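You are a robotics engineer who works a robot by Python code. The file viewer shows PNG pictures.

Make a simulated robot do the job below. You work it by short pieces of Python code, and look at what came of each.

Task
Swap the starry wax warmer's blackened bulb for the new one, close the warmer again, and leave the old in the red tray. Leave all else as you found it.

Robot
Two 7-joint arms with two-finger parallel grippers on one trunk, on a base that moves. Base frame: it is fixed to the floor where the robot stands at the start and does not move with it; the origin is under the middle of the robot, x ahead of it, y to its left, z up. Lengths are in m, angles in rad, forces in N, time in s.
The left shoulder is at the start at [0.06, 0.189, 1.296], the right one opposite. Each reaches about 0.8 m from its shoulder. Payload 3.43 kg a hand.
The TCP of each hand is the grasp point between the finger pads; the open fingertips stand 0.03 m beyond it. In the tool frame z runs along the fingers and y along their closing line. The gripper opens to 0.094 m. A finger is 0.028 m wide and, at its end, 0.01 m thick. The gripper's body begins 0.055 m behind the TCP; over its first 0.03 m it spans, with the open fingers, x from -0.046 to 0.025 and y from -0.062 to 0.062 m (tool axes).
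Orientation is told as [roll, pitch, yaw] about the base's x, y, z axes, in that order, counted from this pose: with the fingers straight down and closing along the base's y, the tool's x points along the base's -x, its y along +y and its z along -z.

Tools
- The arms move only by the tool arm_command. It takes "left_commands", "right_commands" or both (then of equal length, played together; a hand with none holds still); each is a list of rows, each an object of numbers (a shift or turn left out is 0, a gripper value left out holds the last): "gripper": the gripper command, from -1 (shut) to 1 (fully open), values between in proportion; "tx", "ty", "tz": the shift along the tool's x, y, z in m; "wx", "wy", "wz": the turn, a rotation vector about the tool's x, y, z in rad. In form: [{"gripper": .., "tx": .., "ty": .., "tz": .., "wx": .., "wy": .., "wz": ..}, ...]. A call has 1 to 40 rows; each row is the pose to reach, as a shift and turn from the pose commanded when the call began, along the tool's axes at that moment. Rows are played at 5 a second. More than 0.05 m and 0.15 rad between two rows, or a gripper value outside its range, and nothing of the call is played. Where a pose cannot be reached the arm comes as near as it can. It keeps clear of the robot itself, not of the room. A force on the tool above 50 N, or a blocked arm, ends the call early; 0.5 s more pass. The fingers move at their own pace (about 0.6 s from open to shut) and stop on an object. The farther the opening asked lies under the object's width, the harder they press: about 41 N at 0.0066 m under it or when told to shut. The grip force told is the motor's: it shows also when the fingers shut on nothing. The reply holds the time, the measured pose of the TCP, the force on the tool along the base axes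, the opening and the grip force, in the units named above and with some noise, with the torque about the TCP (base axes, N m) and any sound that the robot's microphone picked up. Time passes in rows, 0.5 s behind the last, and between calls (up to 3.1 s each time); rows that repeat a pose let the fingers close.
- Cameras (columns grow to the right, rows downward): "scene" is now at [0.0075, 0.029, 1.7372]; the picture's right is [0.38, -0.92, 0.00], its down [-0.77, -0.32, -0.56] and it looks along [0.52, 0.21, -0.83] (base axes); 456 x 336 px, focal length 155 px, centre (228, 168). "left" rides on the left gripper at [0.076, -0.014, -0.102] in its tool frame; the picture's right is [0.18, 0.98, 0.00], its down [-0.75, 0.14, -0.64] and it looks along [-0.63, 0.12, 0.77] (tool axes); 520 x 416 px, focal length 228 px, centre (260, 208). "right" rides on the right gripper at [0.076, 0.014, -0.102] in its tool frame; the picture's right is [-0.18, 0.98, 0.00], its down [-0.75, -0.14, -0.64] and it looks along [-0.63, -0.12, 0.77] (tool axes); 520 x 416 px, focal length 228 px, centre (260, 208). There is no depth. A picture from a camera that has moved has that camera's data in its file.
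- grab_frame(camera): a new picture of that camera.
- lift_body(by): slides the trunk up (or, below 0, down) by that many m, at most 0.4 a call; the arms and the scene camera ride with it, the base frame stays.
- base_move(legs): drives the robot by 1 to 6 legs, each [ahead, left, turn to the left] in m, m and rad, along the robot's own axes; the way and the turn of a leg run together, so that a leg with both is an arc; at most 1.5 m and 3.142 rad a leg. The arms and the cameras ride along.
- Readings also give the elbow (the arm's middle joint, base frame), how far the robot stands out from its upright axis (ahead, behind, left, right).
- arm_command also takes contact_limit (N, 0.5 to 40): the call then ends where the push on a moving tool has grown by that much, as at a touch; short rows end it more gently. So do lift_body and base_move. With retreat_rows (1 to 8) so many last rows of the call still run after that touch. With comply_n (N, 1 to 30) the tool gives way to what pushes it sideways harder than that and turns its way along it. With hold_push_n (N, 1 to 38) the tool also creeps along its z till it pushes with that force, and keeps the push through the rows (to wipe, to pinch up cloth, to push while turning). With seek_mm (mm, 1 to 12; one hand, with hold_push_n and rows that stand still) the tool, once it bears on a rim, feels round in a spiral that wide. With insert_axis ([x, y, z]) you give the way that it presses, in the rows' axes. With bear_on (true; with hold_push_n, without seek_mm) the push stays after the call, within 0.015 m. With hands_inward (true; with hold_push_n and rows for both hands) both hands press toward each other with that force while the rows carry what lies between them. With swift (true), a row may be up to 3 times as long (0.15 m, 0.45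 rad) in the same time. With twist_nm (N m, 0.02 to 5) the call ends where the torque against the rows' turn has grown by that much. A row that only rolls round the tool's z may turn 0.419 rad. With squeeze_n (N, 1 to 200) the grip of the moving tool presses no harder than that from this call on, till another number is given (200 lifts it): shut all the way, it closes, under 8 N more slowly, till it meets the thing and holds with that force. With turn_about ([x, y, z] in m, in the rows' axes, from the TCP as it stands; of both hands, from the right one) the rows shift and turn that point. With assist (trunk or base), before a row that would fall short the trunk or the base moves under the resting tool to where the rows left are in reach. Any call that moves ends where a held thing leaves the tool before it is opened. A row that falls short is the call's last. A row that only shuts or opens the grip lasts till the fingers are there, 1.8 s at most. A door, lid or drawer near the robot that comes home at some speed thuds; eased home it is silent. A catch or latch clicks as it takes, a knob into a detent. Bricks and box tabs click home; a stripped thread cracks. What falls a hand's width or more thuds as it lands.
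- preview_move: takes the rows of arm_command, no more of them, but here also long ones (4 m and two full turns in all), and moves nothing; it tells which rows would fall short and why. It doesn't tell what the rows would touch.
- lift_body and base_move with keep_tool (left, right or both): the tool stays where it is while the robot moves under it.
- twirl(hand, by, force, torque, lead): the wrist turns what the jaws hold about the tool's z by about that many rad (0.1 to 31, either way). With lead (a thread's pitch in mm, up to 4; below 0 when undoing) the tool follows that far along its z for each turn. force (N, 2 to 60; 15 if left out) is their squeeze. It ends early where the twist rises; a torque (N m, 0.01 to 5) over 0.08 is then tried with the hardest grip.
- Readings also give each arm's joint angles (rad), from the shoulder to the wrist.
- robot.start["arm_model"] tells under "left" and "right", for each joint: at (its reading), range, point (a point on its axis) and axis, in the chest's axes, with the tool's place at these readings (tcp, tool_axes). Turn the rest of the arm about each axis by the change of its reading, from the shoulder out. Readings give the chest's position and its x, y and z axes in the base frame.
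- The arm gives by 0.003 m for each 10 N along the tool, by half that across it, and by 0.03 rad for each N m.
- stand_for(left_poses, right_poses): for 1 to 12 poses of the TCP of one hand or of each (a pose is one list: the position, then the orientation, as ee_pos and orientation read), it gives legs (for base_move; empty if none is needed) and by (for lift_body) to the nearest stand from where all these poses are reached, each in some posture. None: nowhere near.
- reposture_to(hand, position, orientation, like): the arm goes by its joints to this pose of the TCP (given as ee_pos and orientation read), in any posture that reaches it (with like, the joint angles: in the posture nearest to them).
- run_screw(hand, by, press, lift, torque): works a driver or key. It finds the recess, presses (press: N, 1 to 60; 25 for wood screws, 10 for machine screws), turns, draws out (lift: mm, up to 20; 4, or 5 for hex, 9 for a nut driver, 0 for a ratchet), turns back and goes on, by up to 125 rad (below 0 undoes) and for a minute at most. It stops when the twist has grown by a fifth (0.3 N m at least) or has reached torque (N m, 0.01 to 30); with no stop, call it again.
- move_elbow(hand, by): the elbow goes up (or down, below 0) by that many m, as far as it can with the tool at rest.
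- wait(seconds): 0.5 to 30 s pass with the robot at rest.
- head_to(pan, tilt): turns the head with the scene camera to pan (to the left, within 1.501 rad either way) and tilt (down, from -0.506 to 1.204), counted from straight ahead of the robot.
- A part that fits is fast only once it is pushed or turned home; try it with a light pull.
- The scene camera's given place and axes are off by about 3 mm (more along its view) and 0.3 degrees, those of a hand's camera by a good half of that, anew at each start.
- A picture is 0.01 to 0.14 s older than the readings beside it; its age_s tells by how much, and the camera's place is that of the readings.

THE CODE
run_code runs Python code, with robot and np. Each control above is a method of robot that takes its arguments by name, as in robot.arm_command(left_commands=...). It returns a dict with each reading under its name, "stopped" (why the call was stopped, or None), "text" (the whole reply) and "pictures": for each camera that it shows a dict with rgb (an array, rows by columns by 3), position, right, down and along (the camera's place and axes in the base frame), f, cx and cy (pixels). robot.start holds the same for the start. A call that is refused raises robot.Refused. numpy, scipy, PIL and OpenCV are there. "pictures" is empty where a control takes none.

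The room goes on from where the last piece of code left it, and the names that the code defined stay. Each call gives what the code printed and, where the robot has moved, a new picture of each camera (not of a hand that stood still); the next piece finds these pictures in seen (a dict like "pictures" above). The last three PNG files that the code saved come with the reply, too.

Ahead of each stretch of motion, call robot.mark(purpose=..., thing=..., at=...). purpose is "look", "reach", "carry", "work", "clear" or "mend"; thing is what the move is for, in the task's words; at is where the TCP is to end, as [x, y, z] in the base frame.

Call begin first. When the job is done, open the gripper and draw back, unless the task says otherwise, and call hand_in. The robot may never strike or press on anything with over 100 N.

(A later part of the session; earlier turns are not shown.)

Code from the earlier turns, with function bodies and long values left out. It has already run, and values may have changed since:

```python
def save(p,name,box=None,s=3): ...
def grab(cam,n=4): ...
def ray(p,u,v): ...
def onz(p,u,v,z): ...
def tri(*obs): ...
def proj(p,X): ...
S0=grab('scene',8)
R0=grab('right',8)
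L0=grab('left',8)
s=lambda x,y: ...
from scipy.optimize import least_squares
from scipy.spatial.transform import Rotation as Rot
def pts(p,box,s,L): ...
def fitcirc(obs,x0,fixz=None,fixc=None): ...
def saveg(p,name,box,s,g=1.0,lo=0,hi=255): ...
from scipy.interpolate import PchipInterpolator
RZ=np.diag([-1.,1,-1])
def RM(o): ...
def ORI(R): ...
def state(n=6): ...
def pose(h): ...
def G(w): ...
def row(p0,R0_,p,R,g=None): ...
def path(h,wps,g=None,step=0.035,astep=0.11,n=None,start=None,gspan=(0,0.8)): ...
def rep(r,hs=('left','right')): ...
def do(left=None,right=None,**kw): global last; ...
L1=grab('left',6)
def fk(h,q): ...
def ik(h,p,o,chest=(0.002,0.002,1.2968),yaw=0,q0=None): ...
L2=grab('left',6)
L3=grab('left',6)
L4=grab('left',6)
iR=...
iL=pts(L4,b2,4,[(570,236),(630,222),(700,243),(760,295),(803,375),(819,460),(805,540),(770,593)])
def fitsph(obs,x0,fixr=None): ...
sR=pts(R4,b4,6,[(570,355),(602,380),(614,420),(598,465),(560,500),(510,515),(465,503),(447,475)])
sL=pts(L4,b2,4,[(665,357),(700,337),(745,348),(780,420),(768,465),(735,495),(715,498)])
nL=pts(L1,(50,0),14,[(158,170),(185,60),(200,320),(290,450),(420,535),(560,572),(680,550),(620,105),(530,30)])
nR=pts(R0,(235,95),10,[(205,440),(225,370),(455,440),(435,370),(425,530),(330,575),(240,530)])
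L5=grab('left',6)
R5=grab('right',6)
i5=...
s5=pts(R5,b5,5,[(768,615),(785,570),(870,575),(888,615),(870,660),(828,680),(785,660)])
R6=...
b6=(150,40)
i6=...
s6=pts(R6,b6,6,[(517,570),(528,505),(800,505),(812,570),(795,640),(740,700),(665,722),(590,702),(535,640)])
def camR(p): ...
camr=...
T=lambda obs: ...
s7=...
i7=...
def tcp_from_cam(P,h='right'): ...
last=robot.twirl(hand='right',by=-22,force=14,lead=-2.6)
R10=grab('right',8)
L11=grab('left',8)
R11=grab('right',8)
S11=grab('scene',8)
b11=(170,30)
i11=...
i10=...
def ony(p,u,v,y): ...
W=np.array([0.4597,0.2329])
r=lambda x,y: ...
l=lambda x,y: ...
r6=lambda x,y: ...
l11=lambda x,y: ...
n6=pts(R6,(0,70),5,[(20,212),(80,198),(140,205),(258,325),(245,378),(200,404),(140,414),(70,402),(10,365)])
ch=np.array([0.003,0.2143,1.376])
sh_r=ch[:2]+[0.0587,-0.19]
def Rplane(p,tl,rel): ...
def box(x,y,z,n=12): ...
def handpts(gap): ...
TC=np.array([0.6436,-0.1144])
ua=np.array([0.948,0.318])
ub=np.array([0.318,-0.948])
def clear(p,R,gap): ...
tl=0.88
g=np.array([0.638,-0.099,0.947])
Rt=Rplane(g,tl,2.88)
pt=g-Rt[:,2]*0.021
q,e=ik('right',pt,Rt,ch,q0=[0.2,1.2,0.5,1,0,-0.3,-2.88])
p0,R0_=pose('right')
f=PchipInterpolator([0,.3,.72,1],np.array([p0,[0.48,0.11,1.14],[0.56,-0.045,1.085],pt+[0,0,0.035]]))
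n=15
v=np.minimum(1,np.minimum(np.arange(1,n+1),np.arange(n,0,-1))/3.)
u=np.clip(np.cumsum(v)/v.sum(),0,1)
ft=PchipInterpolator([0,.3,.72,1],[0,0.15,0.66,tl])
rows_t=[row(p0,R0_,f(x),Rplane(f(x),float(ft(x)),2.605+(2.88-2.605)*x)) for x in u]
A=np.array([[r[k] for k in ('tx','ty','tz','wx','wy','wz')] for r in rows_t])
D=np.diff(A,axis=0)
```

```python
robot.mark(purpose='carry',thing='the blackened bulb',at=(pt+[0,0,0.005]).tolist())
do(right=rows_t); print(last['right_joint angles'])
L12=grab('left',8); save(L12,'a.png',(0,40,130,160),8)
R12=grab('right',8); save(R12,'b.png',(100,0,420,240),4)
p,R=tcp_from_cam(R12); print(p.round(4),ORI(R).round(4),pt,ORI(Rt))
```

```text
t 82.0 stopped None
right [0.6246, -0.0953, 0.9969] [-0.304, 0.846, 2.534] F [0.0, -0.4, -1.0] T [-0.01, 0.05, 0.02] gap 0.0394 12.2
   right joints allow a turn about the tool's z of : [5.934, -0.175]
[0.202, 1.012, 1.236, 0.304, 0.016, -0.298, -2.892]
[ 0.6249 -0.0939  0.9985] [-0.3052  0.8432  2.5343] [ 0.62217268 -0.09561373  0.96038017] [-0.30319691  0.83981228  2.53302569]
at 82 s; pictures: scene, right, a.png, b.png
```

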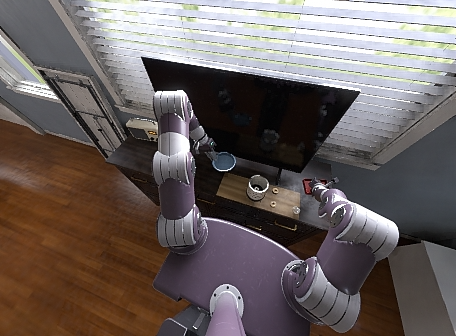

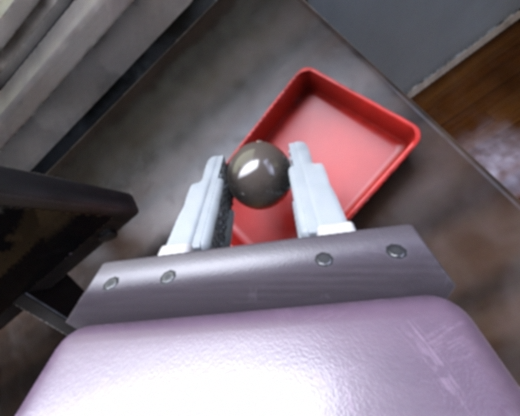

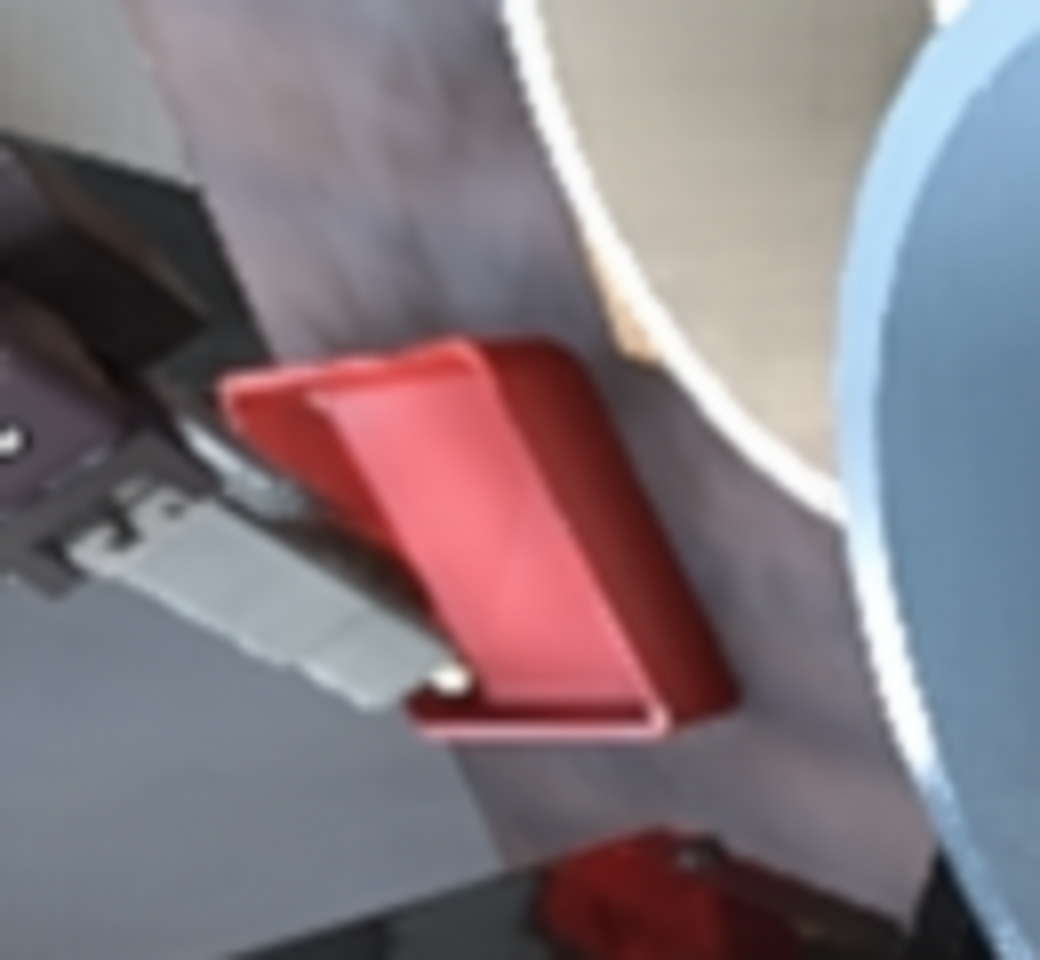

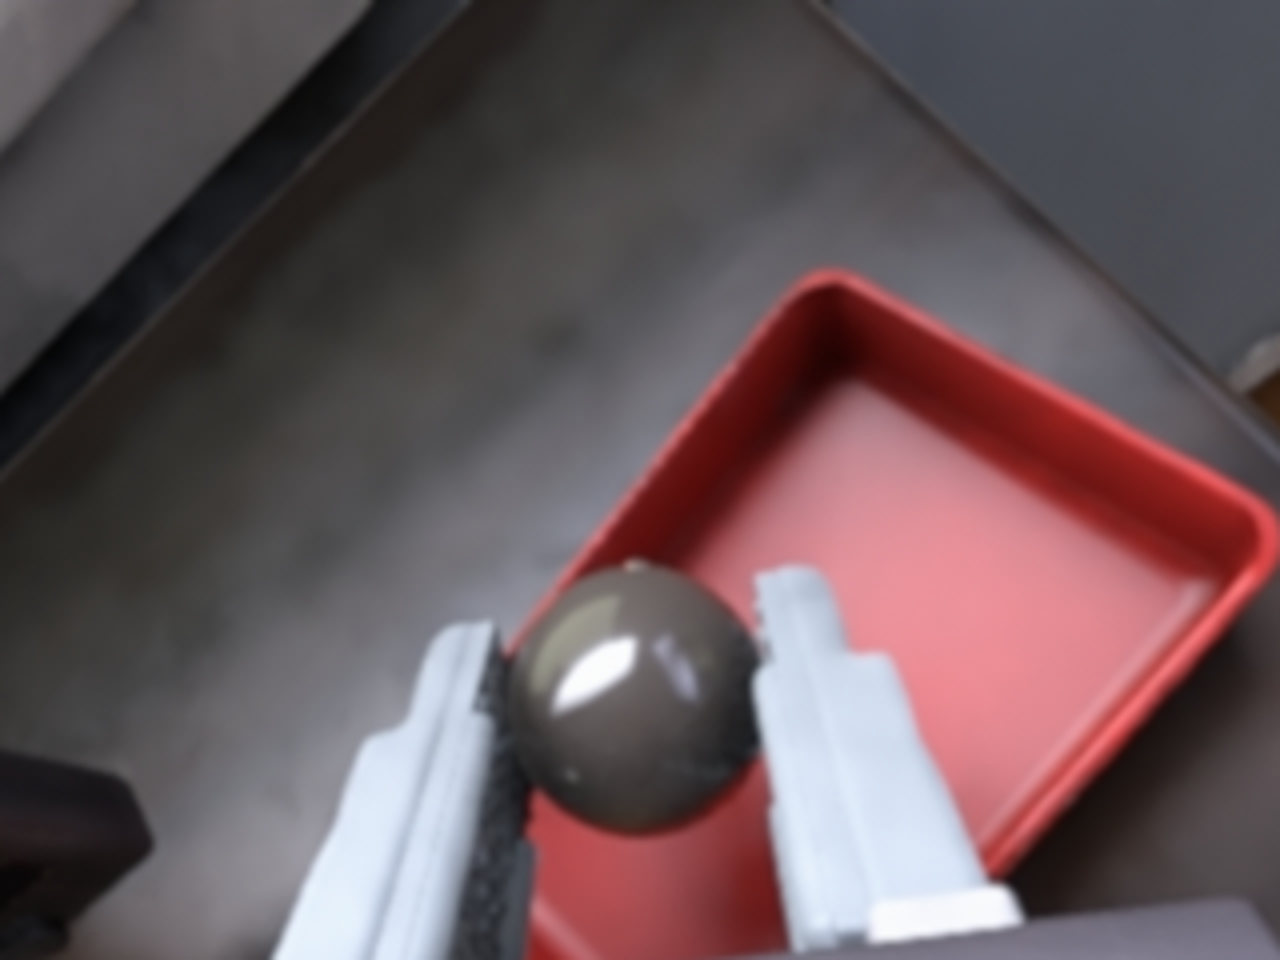

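```python
print(onz(R12,100+826/4,255/4,.946),onz(R12,100+1305/4,525/4,.946),onz(R12,100+510/4,640/4,.946),onz(R12,100+995/4,872/4,.946))
for x,y in [(510,640),(700,400),(995,872),(1200,650)]: print((onz(R12,100+x/4,y/4,.946)[:2]-TC)@ua)
```

```text
[ 0.71867635 -0.17000329  0.946     ] [ 0.61935517 -0.20285724  0.946     ] [ 0.68839804 -0.07285447  0.946     ] [ 0.59463381 -0.1313084   0.946     ]
0.0556800199292442
0.055619604418451235
-0.05179682061203363
-0.05214609749737028
at 82 s; pictures: none, as the robot has not moved
```

```python
rows=path('right',[(pt+[0.001,0,0.003],Rt)],step=0.008)
do(right=rows,contact_limit=2.5)
L13=grab('left',8); save(L13,'a.png',(0,40,130,160),8)
R13=grab('right',8); save(R13,'b.png',(130,0,450,240),4)
p,R=tcp_from_cam(R13); print(p.round(4),ORI(R).round(4),'globe',p+R[:,2]*.021,clear(p,R,.05))
```

```text
t 83.9 stopped None
right [0.6229, -0.0951, 0.9642] [-0.309, 0.839, 2.533] F [-0.6, 0.1, 2.2] T [-0.02, -0.07, -0.02] gap 0.0396 11.7
   right joints allow a turn about the tool's z of : [5.934, -0.175]
[ 0.6214 -0.0936  0.9639] [-0.3075  0.838   2.5345] globe [ 0.63727994 -0.09687382  0.9505239 ] {'f': (np.float64(0.9273), np.float64(0.0029)), 'b': (np.float64(0.9522), np.float64(0.0232))}
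at 84 s; pictures: scene, right, a.png, b.png
```

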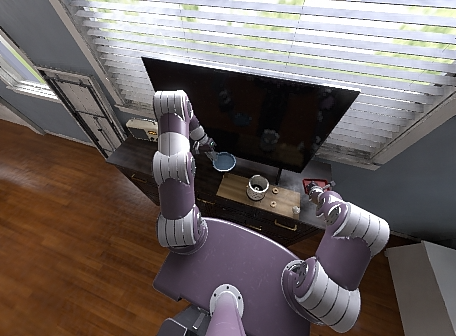

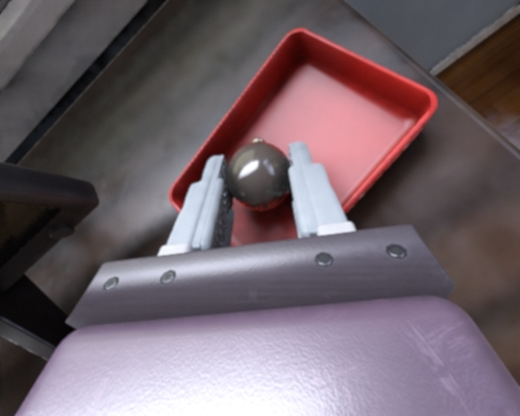

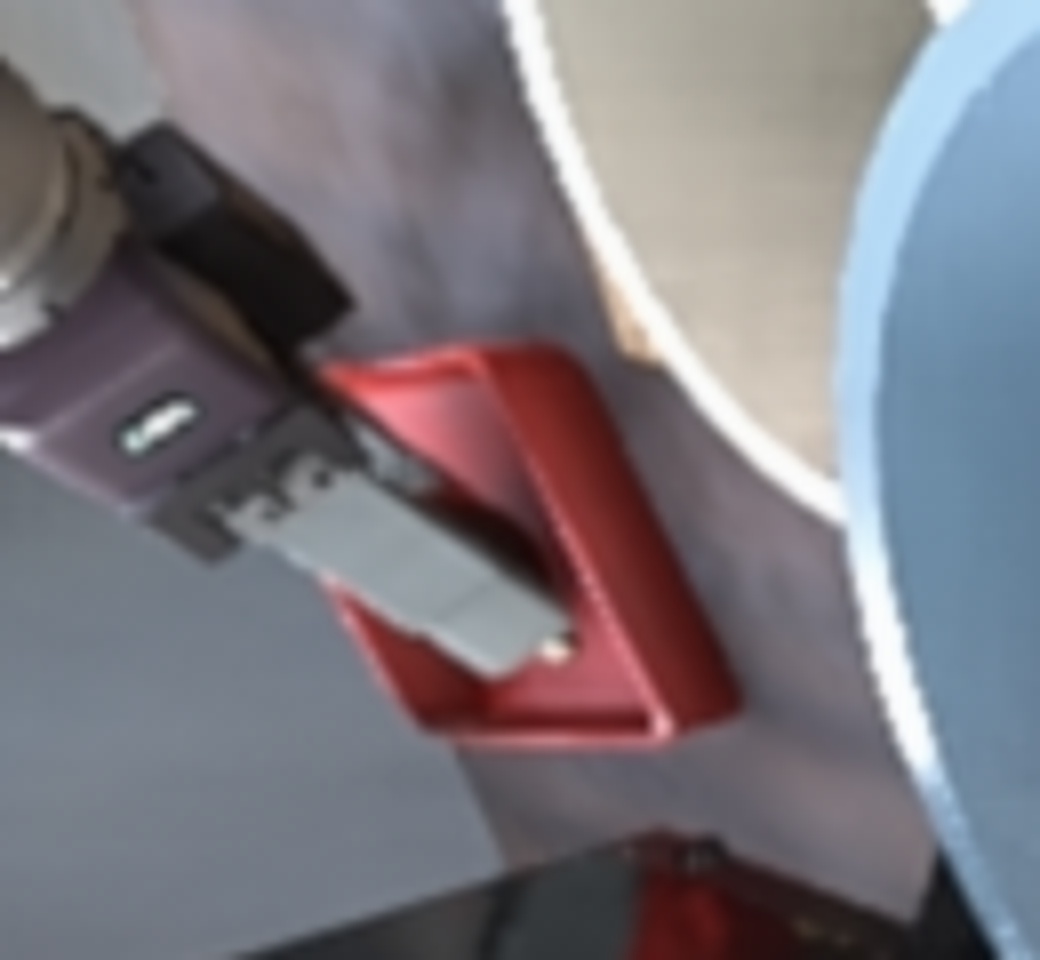

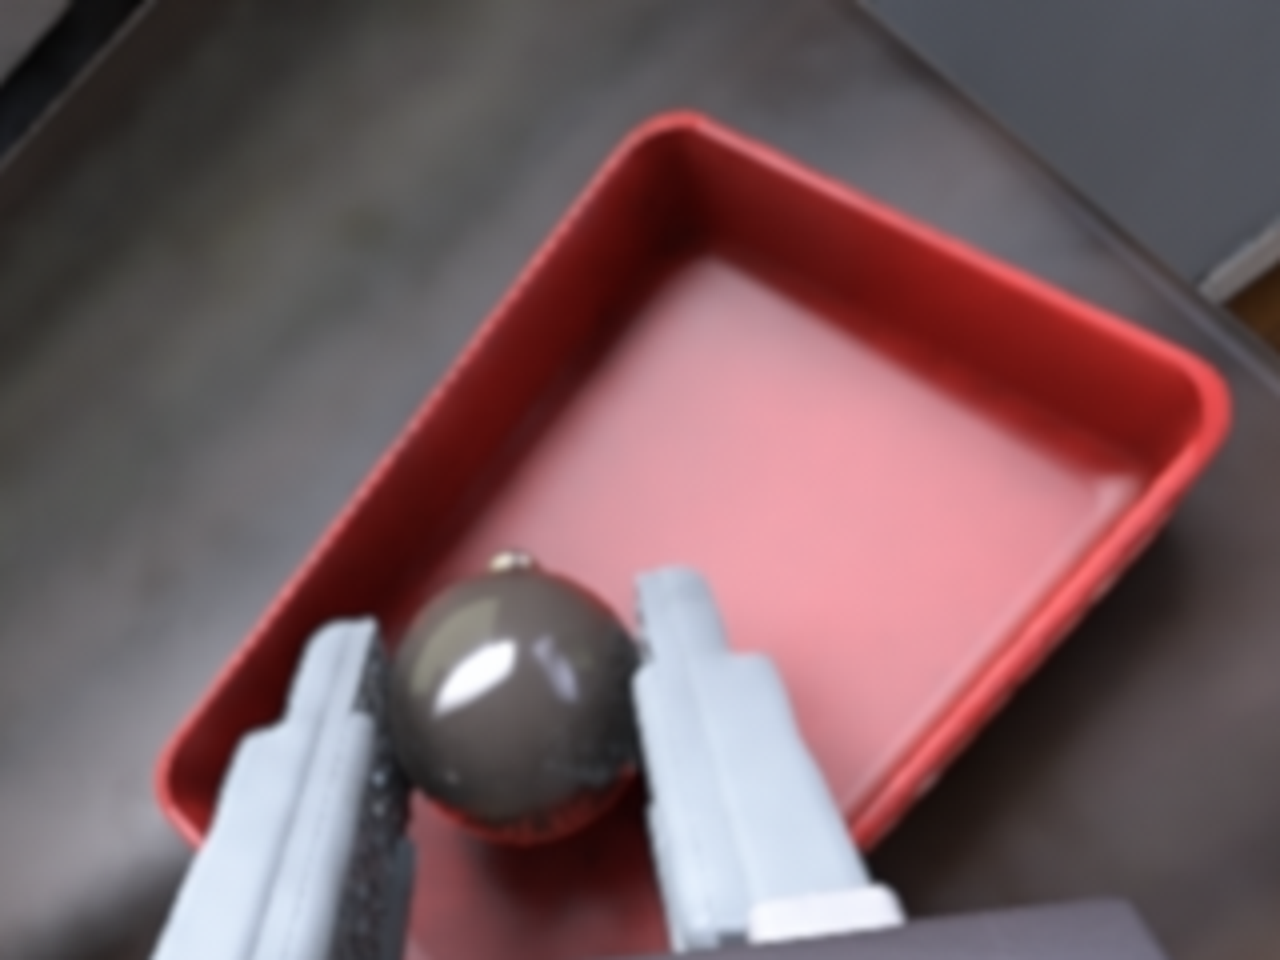

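```python
N=np.array([0.4268,-0.008])
p0,R0_=pose('right')
robot.mark(purpose='clear',thing='the blackened bulb',at=(p0+[-0.02,0.004,0.04]).tolist())
do(right=[dict(gripper=G(0.045)),dict(gripper=G(0.051)),row(p0,R0_,p0+[-0.003,0.001,0.008],R0_),row(p0,R0_,p0+[-0.01,0.002,0.022],R0_),row(p0,R0_,p0+[-0.02,0.004,0.04],R0_)])
R14=grab('right',4); save(R14,'a.png',(130,0,450,240),3)
p0,R0_=pose('right')
f=PchipInterpolator([0,.3,.7,1],np.array([p0,[0.555,-0.072,1.05],[0.465,-0.028,1.065],[N[0],N[1],1.045]]))
n=11; v=np.minimum(1,np.minimum(np.arange(1,n+1),np.arange(n,0,-1))/2.6); u=np.clip(np.cumsum(v)/v.sum(),0,1)
ft=PchipInterpolator([0,.3,.7,1],[tl,0.6,0.18,0])
rows=[row(p0,R0_,f(x),Rplane(f(x),float(ft(x)),2.88+(2.605-2.88)*x),G(0.051+0.011*x)) for x in u]
pv=robot.preview_move(right_commands=rows)['text'];print(pv)
if pv.startswith('every') and last['stopped'] is None:
    robot.mark(purpose='reach',thing='the new bulb',at=[N[0],N[1],0.989])
    do(right=rows); print(last['right_joint angles'])
    R15=grab('right',8); saveg(R15,'b.png',(190,70,340,200),8,1.5)
    L15=grab('left',8); save(L15,'c.png',(0,0,130,160),6)
    p,R=tcp_from_cam(R15); print(p.round(4),ORI(R).round(4))
```

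```text
t 85.8 stopped None
right [0.6033, -0.0904, 1.0062] [-0.306, 0.838, 2.534] F [0.1, -0.1, -0.3] T [-0.01, 0.0, -0.01] gap 0.0514 0.1
   right joints allow a turn about the tool's z of : [5.934, 0.0]
every row is in reach
t 89.6 stopped None
right [0.4254, -0.0087, 1.0424] [0.0, 0.0, 2.516] F [0.1, 0.1, -1.0] T [0.01, -0.01, -0.01] gap 0.0602 0.1
   right joints allow a turn about the tool's z of : [5.585, -0.349]
[0.087, 0.648, 0.744, 1.477, 0.005, 0.274, -2.609]
[ 0.4244 -0.0083  1.0412] [-9.0000e-04 -5.3000e-03  2.5152e+00]
at 90 s; pictures: scene, right, a.png, b.png, c.png
```

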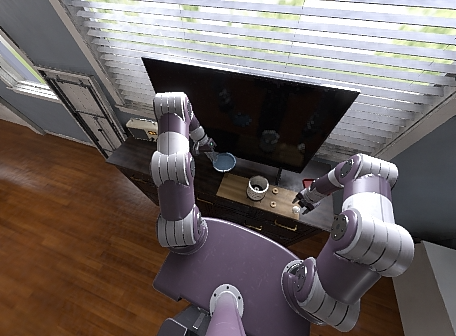

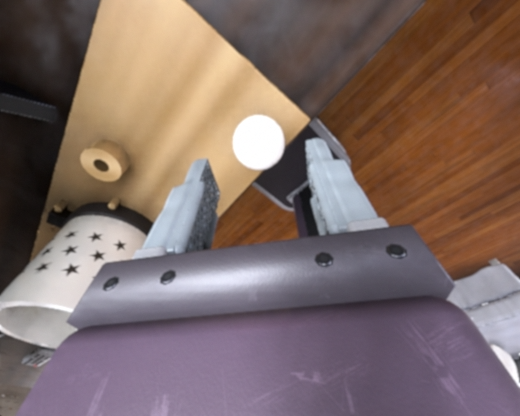

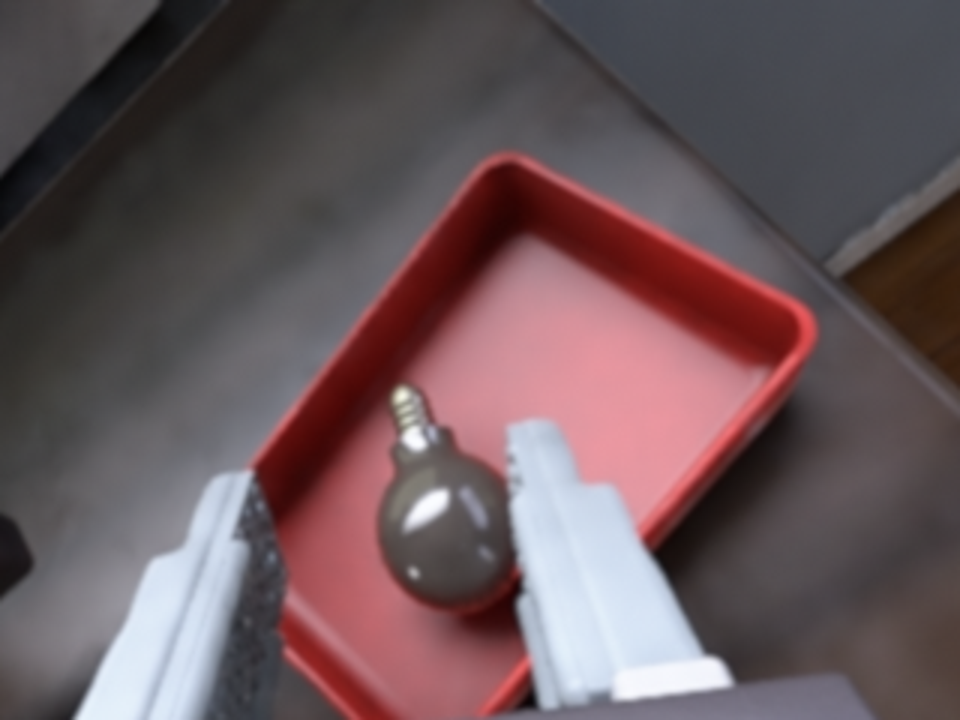

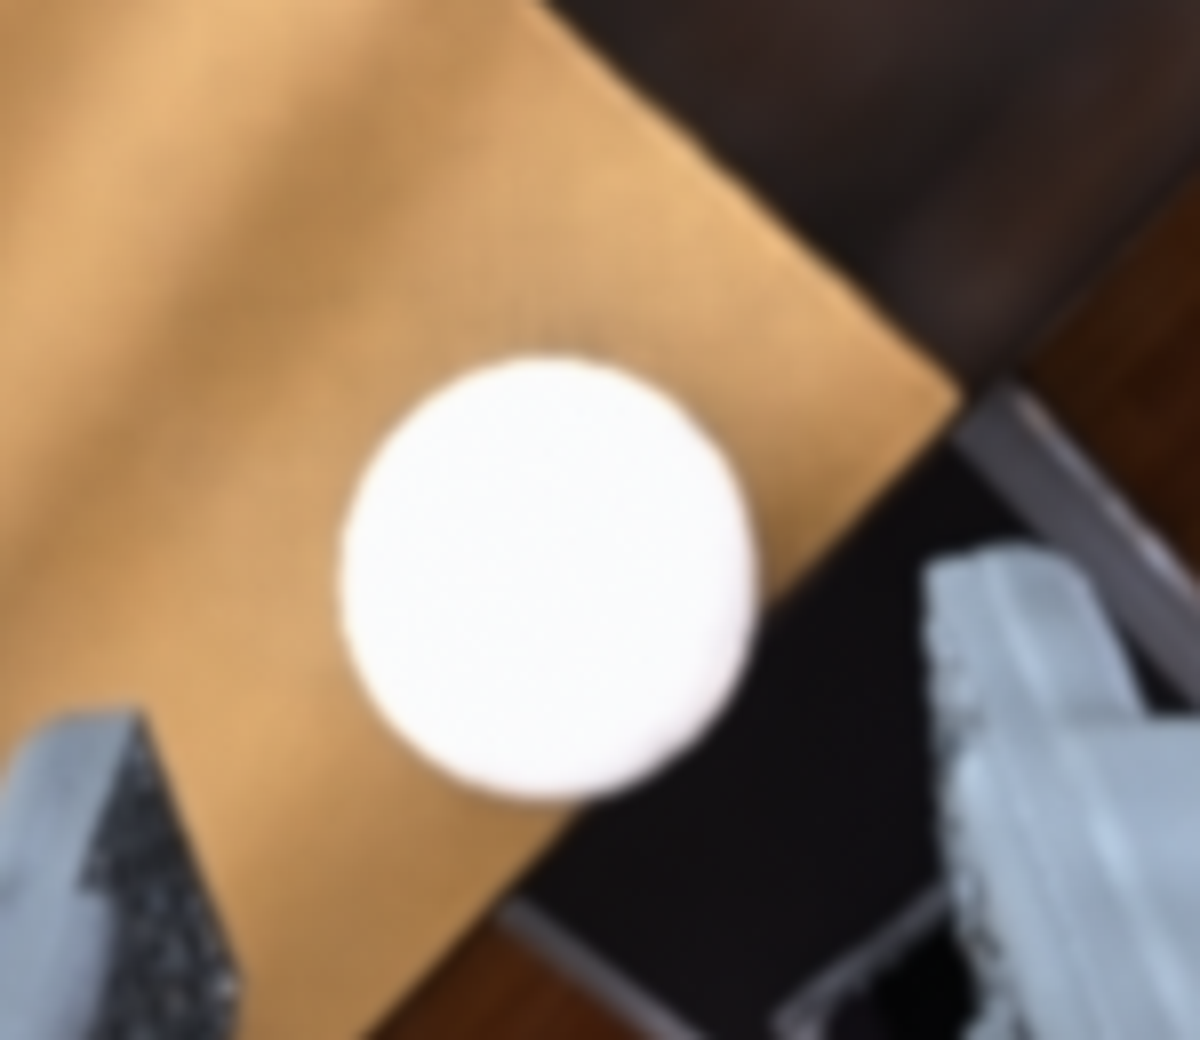

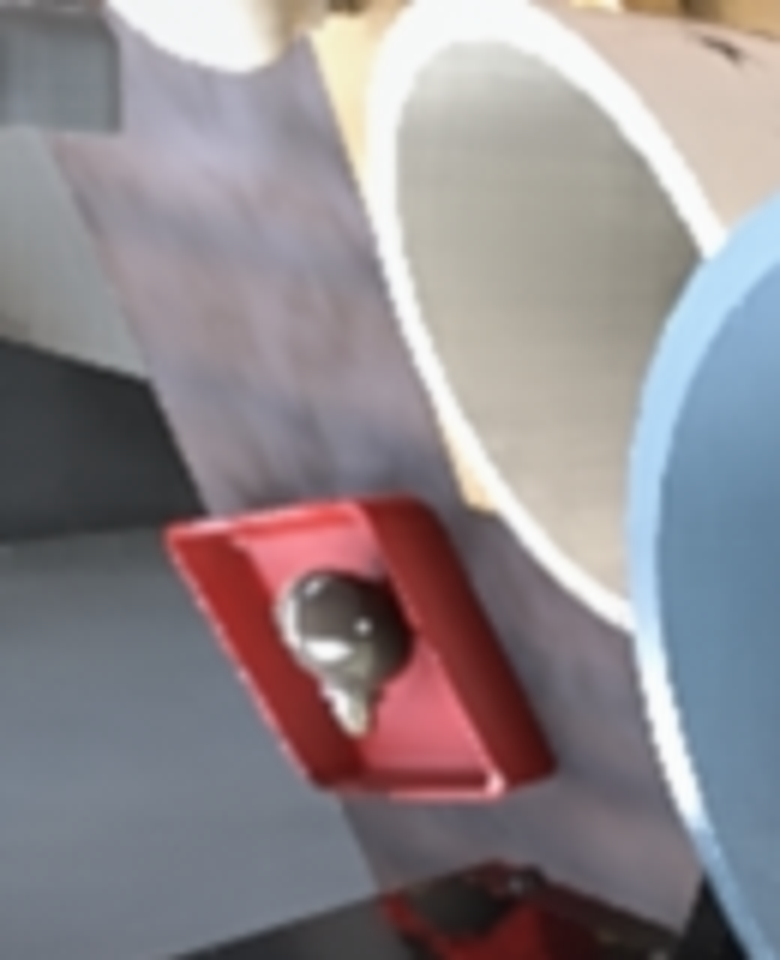

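```python
n15=pts(R15,(190,70),8,[(338,580),(360,480),(430,392),(550,353),(660,388),(730,470),(759,590),(730,700),(650,778),(545,804),(440,780),(365,690)])
n11=pts(R11,(440,35),10,[(480,180),(600,158),(700,178),(770,240),(793,330),(770,440),(690,535),(560,608),(430,632),(320,615)])
def bundle(extra_new=[],extra_rim=[]):
    groups=dict(rim=iR+iL+i5+i6+i7+i10+i11+extra_rim,old=sR+sL+s5+s6+s7,new=nL+nR+n6+n11+n15+extra_new)
    cams=[]
    for g in groups.values():
        for p,_,_ in g:
            if not any(p is c for c in cams): cams.append(p)
    lefts=[L0,L1,L2,L3,L4,L5]
    def adj(x):
        out=[]
        for i,c in enumerate(cams):
            m=x[17:23] if any(c is l_ for l_ in lefts) else x[11:17]; e=x[23+6*i:29+6*i]
            Rc=camR(c); Rn=Rot.from_rotvec(e[3:]).as_matrix()@Rc@Rot.from_rotvec(m[3:]).as_matrix()
            out.append(dict(position=c['position']+Rc@m[:3]+e[:3],right=Rn[:,0],down=Rn[:,1],along=Rn[:,2],f=c['f'],cx=c['cx'],cy=c['cy']))
        return out
    idx={k:[[p is c for c in cams].index(True) for p,_,_ in g] for k,g in groups.items()}
    def res(x):
        cs=adj(x); o=[]
        for k,g in groups.items():
            for i,(_,u,v) in zip(idx[k],g):
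                a,d=ray(cs[i],u,v)
                if k=='rim':
                    X=a+d*(x[2]-a[2])/d[2]; e=np.linalg.norm(X[:2]-x[:2])-x[3]
                else:
                    X=np.array([x[0],x[1],x[4]]) if k=='old' else x[6:9]
                    e=np.linalg.norm(np.cross(X-a,d))-x[5]-x[9]*np.linalg.norm(X-a)
                o.append(e/np.linalg.norm(X-a)/0.003)
        pr=np.r_[x[9]/.003,x[10],x[11:23]/np.tile([.0012]*3+[.003]*3,2),x[23:]/np.tile([.0006]*3+[.0015]*3,len(cams)),(x[5]-.021)/.0007]
        return np.r_[o,pr]
    x0=np.r_[.459,.233,1.052,.048,1.009,.021,.427,-.008,.97,0,0,np.zeros(12+6*len(cams))]
    o=least_squares(res,x0,x_scale=0.001)
    return o.x,o.cost,len(o.fun)
x,c,m=bundle(); print(x[:10].round(4),x[11:17].round(4),x[17:23].round(4),c,m)
def adjcam(c,m):
    Rc=camR(c); Rn=Rc@Rot.from_rotvec(m[3:]).as_matrix(); d=dict(c); d.update(position=c['position']+Rc@m[:3],right=Rn[:,0],down=Rn[:,1],along=Rn[:,2]); return d
camr2=adjcam(camr,x[11:17]); T2=lambda obs:[(camr2,u,v) for _,u,v in obs]
print(fitsph(T2(n15),[0,0,.07,.02],fixr=x[5]+x[9]*.19), fitsph(T2(s7),[0,0,.02,.02],fixr=x[5]+x[9]*.145))
p,R=tcp_from_cam(R15); print(R.T@(x[6:9]-p)); p,R=pose('right'); print(R.T@(x[6:9]-p))
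```

```text
[ 0.4596  0.2329  1.0524  0.0478  1.0095  0.0206  0.4257 -0.0072  0.9724
  0.0014] [ 0.0002  0.0009  0.0021  0.0005 -0.0007  0.0015] [ 0.0002  0.0007 -0.001   0.0002 -0.002   0.0006] 30.264193787953698 253
(array([-0.0001, -0.0012,  0.0689,  0.02  ]), 0.00031) (array([-0.0034,  0.001 ,  0.0194,  0.02  ]), 0.0001)
[ 0.00079149 -0.00157924  0.06881265]
[-0.0006491  -0.00134619  0.06999599]
at 90 s; pictures: none, as the robot has not moved
```

```python
rows=[dict(tx=0.0*k,ty=-0.0013*min(1,2*k),tz=0.052*k,gripper=G(0.06-0.006*k)) for k in (0.15,0.42,0.7,0.9,1.0)]
do(right=rows)
R16=grab('right',8); saveg(R16,'b.png',(190,110,340,240),8,1.5)
p,R=tcp_from_cam(R16); print(p.round(4),ORI(R).round(4))
```

```text
t 91.0 stopped None
right [0.427, -0.0063, 0.9902] [0.005, 0.002, 2.517] F [-0.1, 0.7, 0.4] T [0.03, 0.01, -0.01] gap 0.0546 0.0
   right joints allow a turn about the tool's z of : [5.585, -0.349]
[ 0.4261 -0.0072  0.9902] [ 6.0000e-03 -4.0000e-04  2.5175e+00]
at 91 s; pictures: scene, right, b.png
```

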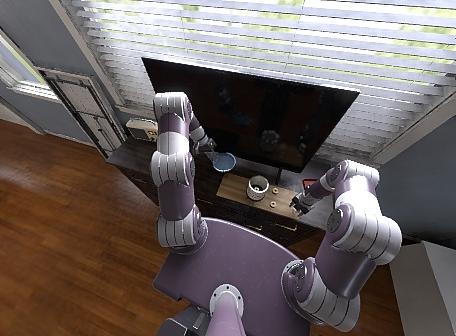

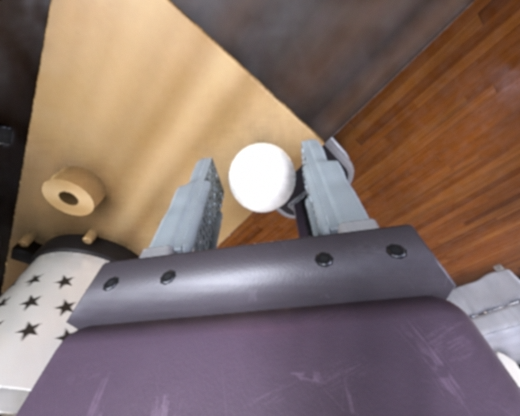

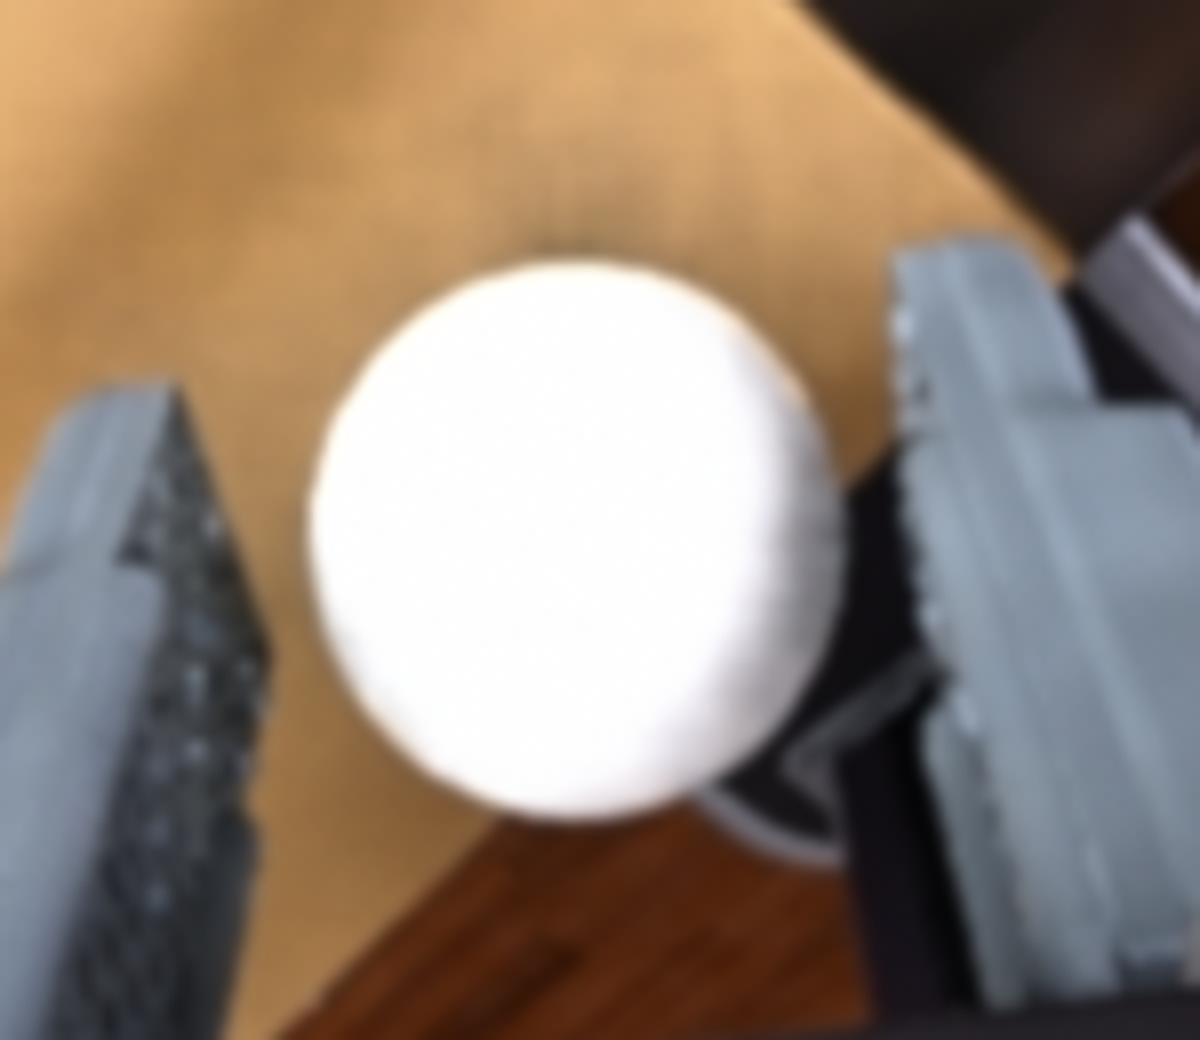

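```python
n16=pts(R16,(190,110),8,[(307,530),(335,410),(420,308),(570,256),(700,288),(800,390),(848,540),(815,675),(720,780),(570,824),(430,778),(335,660)])
print(fitsph(T2(n16),[0,0,.02,.02],fixr=x[5]+x[9]*.145))
sh=dict(tx=0.0,ty=0.0007,tz=0.0)
do(right=[dict(sh,gripper=G(0.048)),dict(sh,gripper=-1),dict(sh,gripper=-1),dict(sh,gripper=-1)],squeeze_n=16)
R17=grab('right',8); saveg(R17,'a.png',(190,110,340,240),6,1.5)
p,R=tcp_from_cam(R17); print(p.round(4),ORI(R).round(4))
if 0.036<last['right_finger_gap']<0.043:
    robot.mark(purpose='carry',thing='the new bulb',at=[W[0],W[1],1.036])
    do(right=[dict(tz=-0.005),dict(tz=-0.01),dict(tz=-0.018)],contact_limit=5)
    R18=grab('right',8); saveg(R18,'b.png',(190,90,340,240),7,1.5)
```

```text
(array([-0.0002,  0.0012,  0.0179,  0.02  ]), 0.00034)
t 92.7 stopped None
right [0.4268, -0.0077, 0.99] [0.003, 0.004, 2.517] F [0.6, -0.4, 0.0] T [-0.04, -0.02, 0.0] gap 0.0394 15.6
   left_mean force : [-0.27, 0.19, -1.74]
   right_mean force : [-0.27, 0.11, 0.16]
   right joints allow a turn about the tool's z of : [5.585, -0.349]
[ 0.4268 -0.0075  0.9913] [2.8000e-03 1.3000e-03 2.5174e+00]
t 93.8 stopped None
right [0.4268, -0.0071, 1.0088] [0.003, 0.004, 2.517] F [0.2, 0.3, 0.1] T [0.0, 0.01, -0.01] gap 0.0394 15.8
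   right joints allow a turn about the tool's z of : [5.585, -0.349]
at 94 s; pictures: scene, right, a.png, b.png
```

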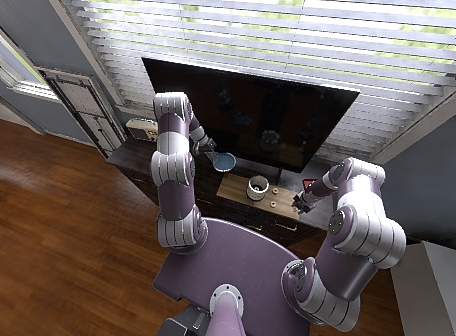

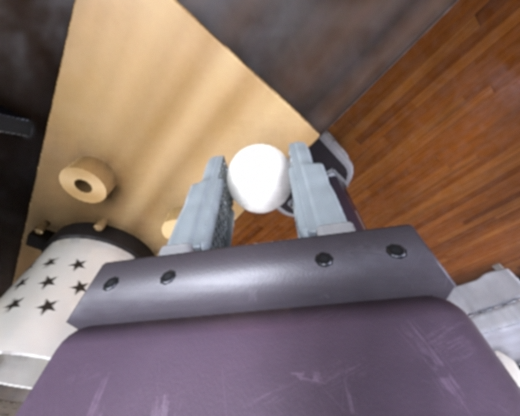

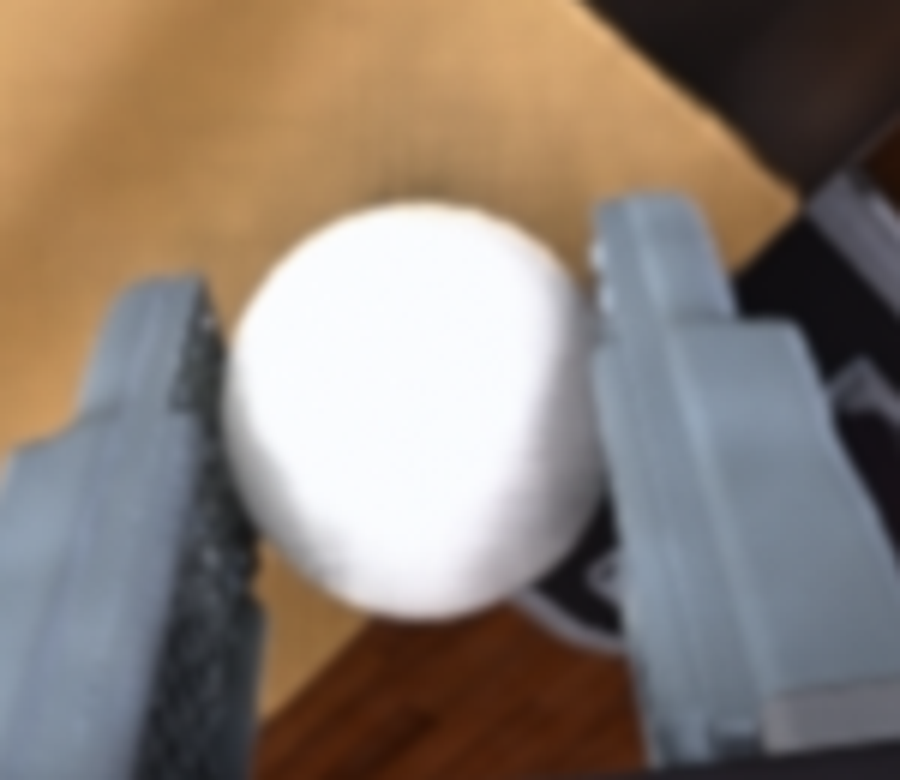

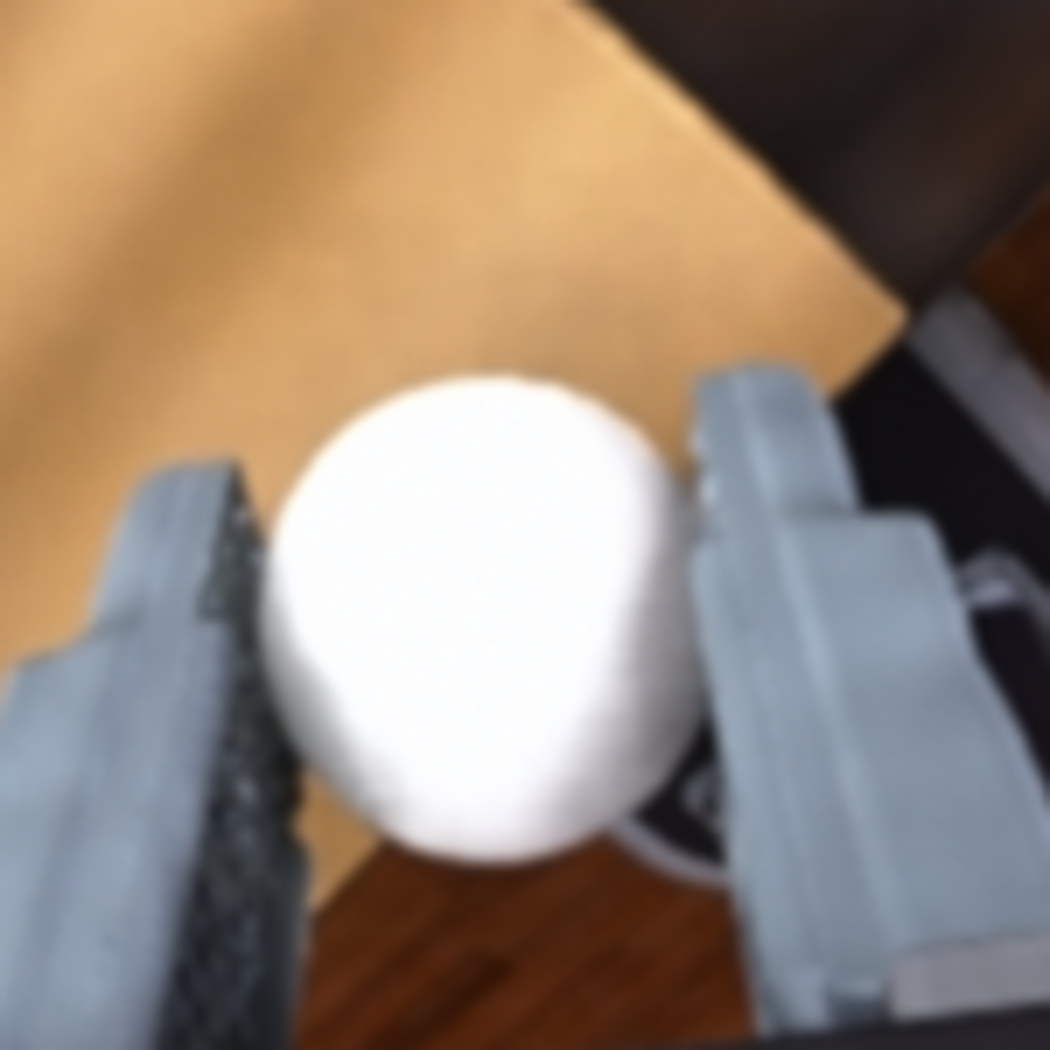

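```python
W=np.array([0.4596,0.2329])
rows=path('right',[([0.432,0.025,1.10],[0,0,2.517]),([0.446,0.125,1.155],[0,0,2.517]),([W[0],W[1],1.145],[0,0,2.517])],step=0.035)
pv=robot.preview_move(right_commands=rows)['text'];print(len(rows),pv)
if pv.startswith('every'):
    do(right=rows)
    L19=grab('left',10); save(L19,'a.png',(0,10,110,110),11)
    R19=grab('right',8); saveg(R19,'b.png',(170,30,350,210),7,0.7)
    p,R=tcp_from_cam(R19); print(p.round(4),ORI(R).round(4))
```

```text
12 every row is in reach
t 96.8 stopped None
right [0.4617, 0.2317, 1.1441] [0.001, -0.007, 2.516] F [0.7, -0.4, -0.7] T [-0.02, -0.01, 0.0] gap 0.0394 15.6
   right joints allow a turn about the tool's z of : [4.887, -0.873]
[0.4606 0.2325 1.1452] [ 9.0000e-04 -8.7000e-03  2.5153e+00]
at 97 s; pictures: scene, right, a.png, b.png
```

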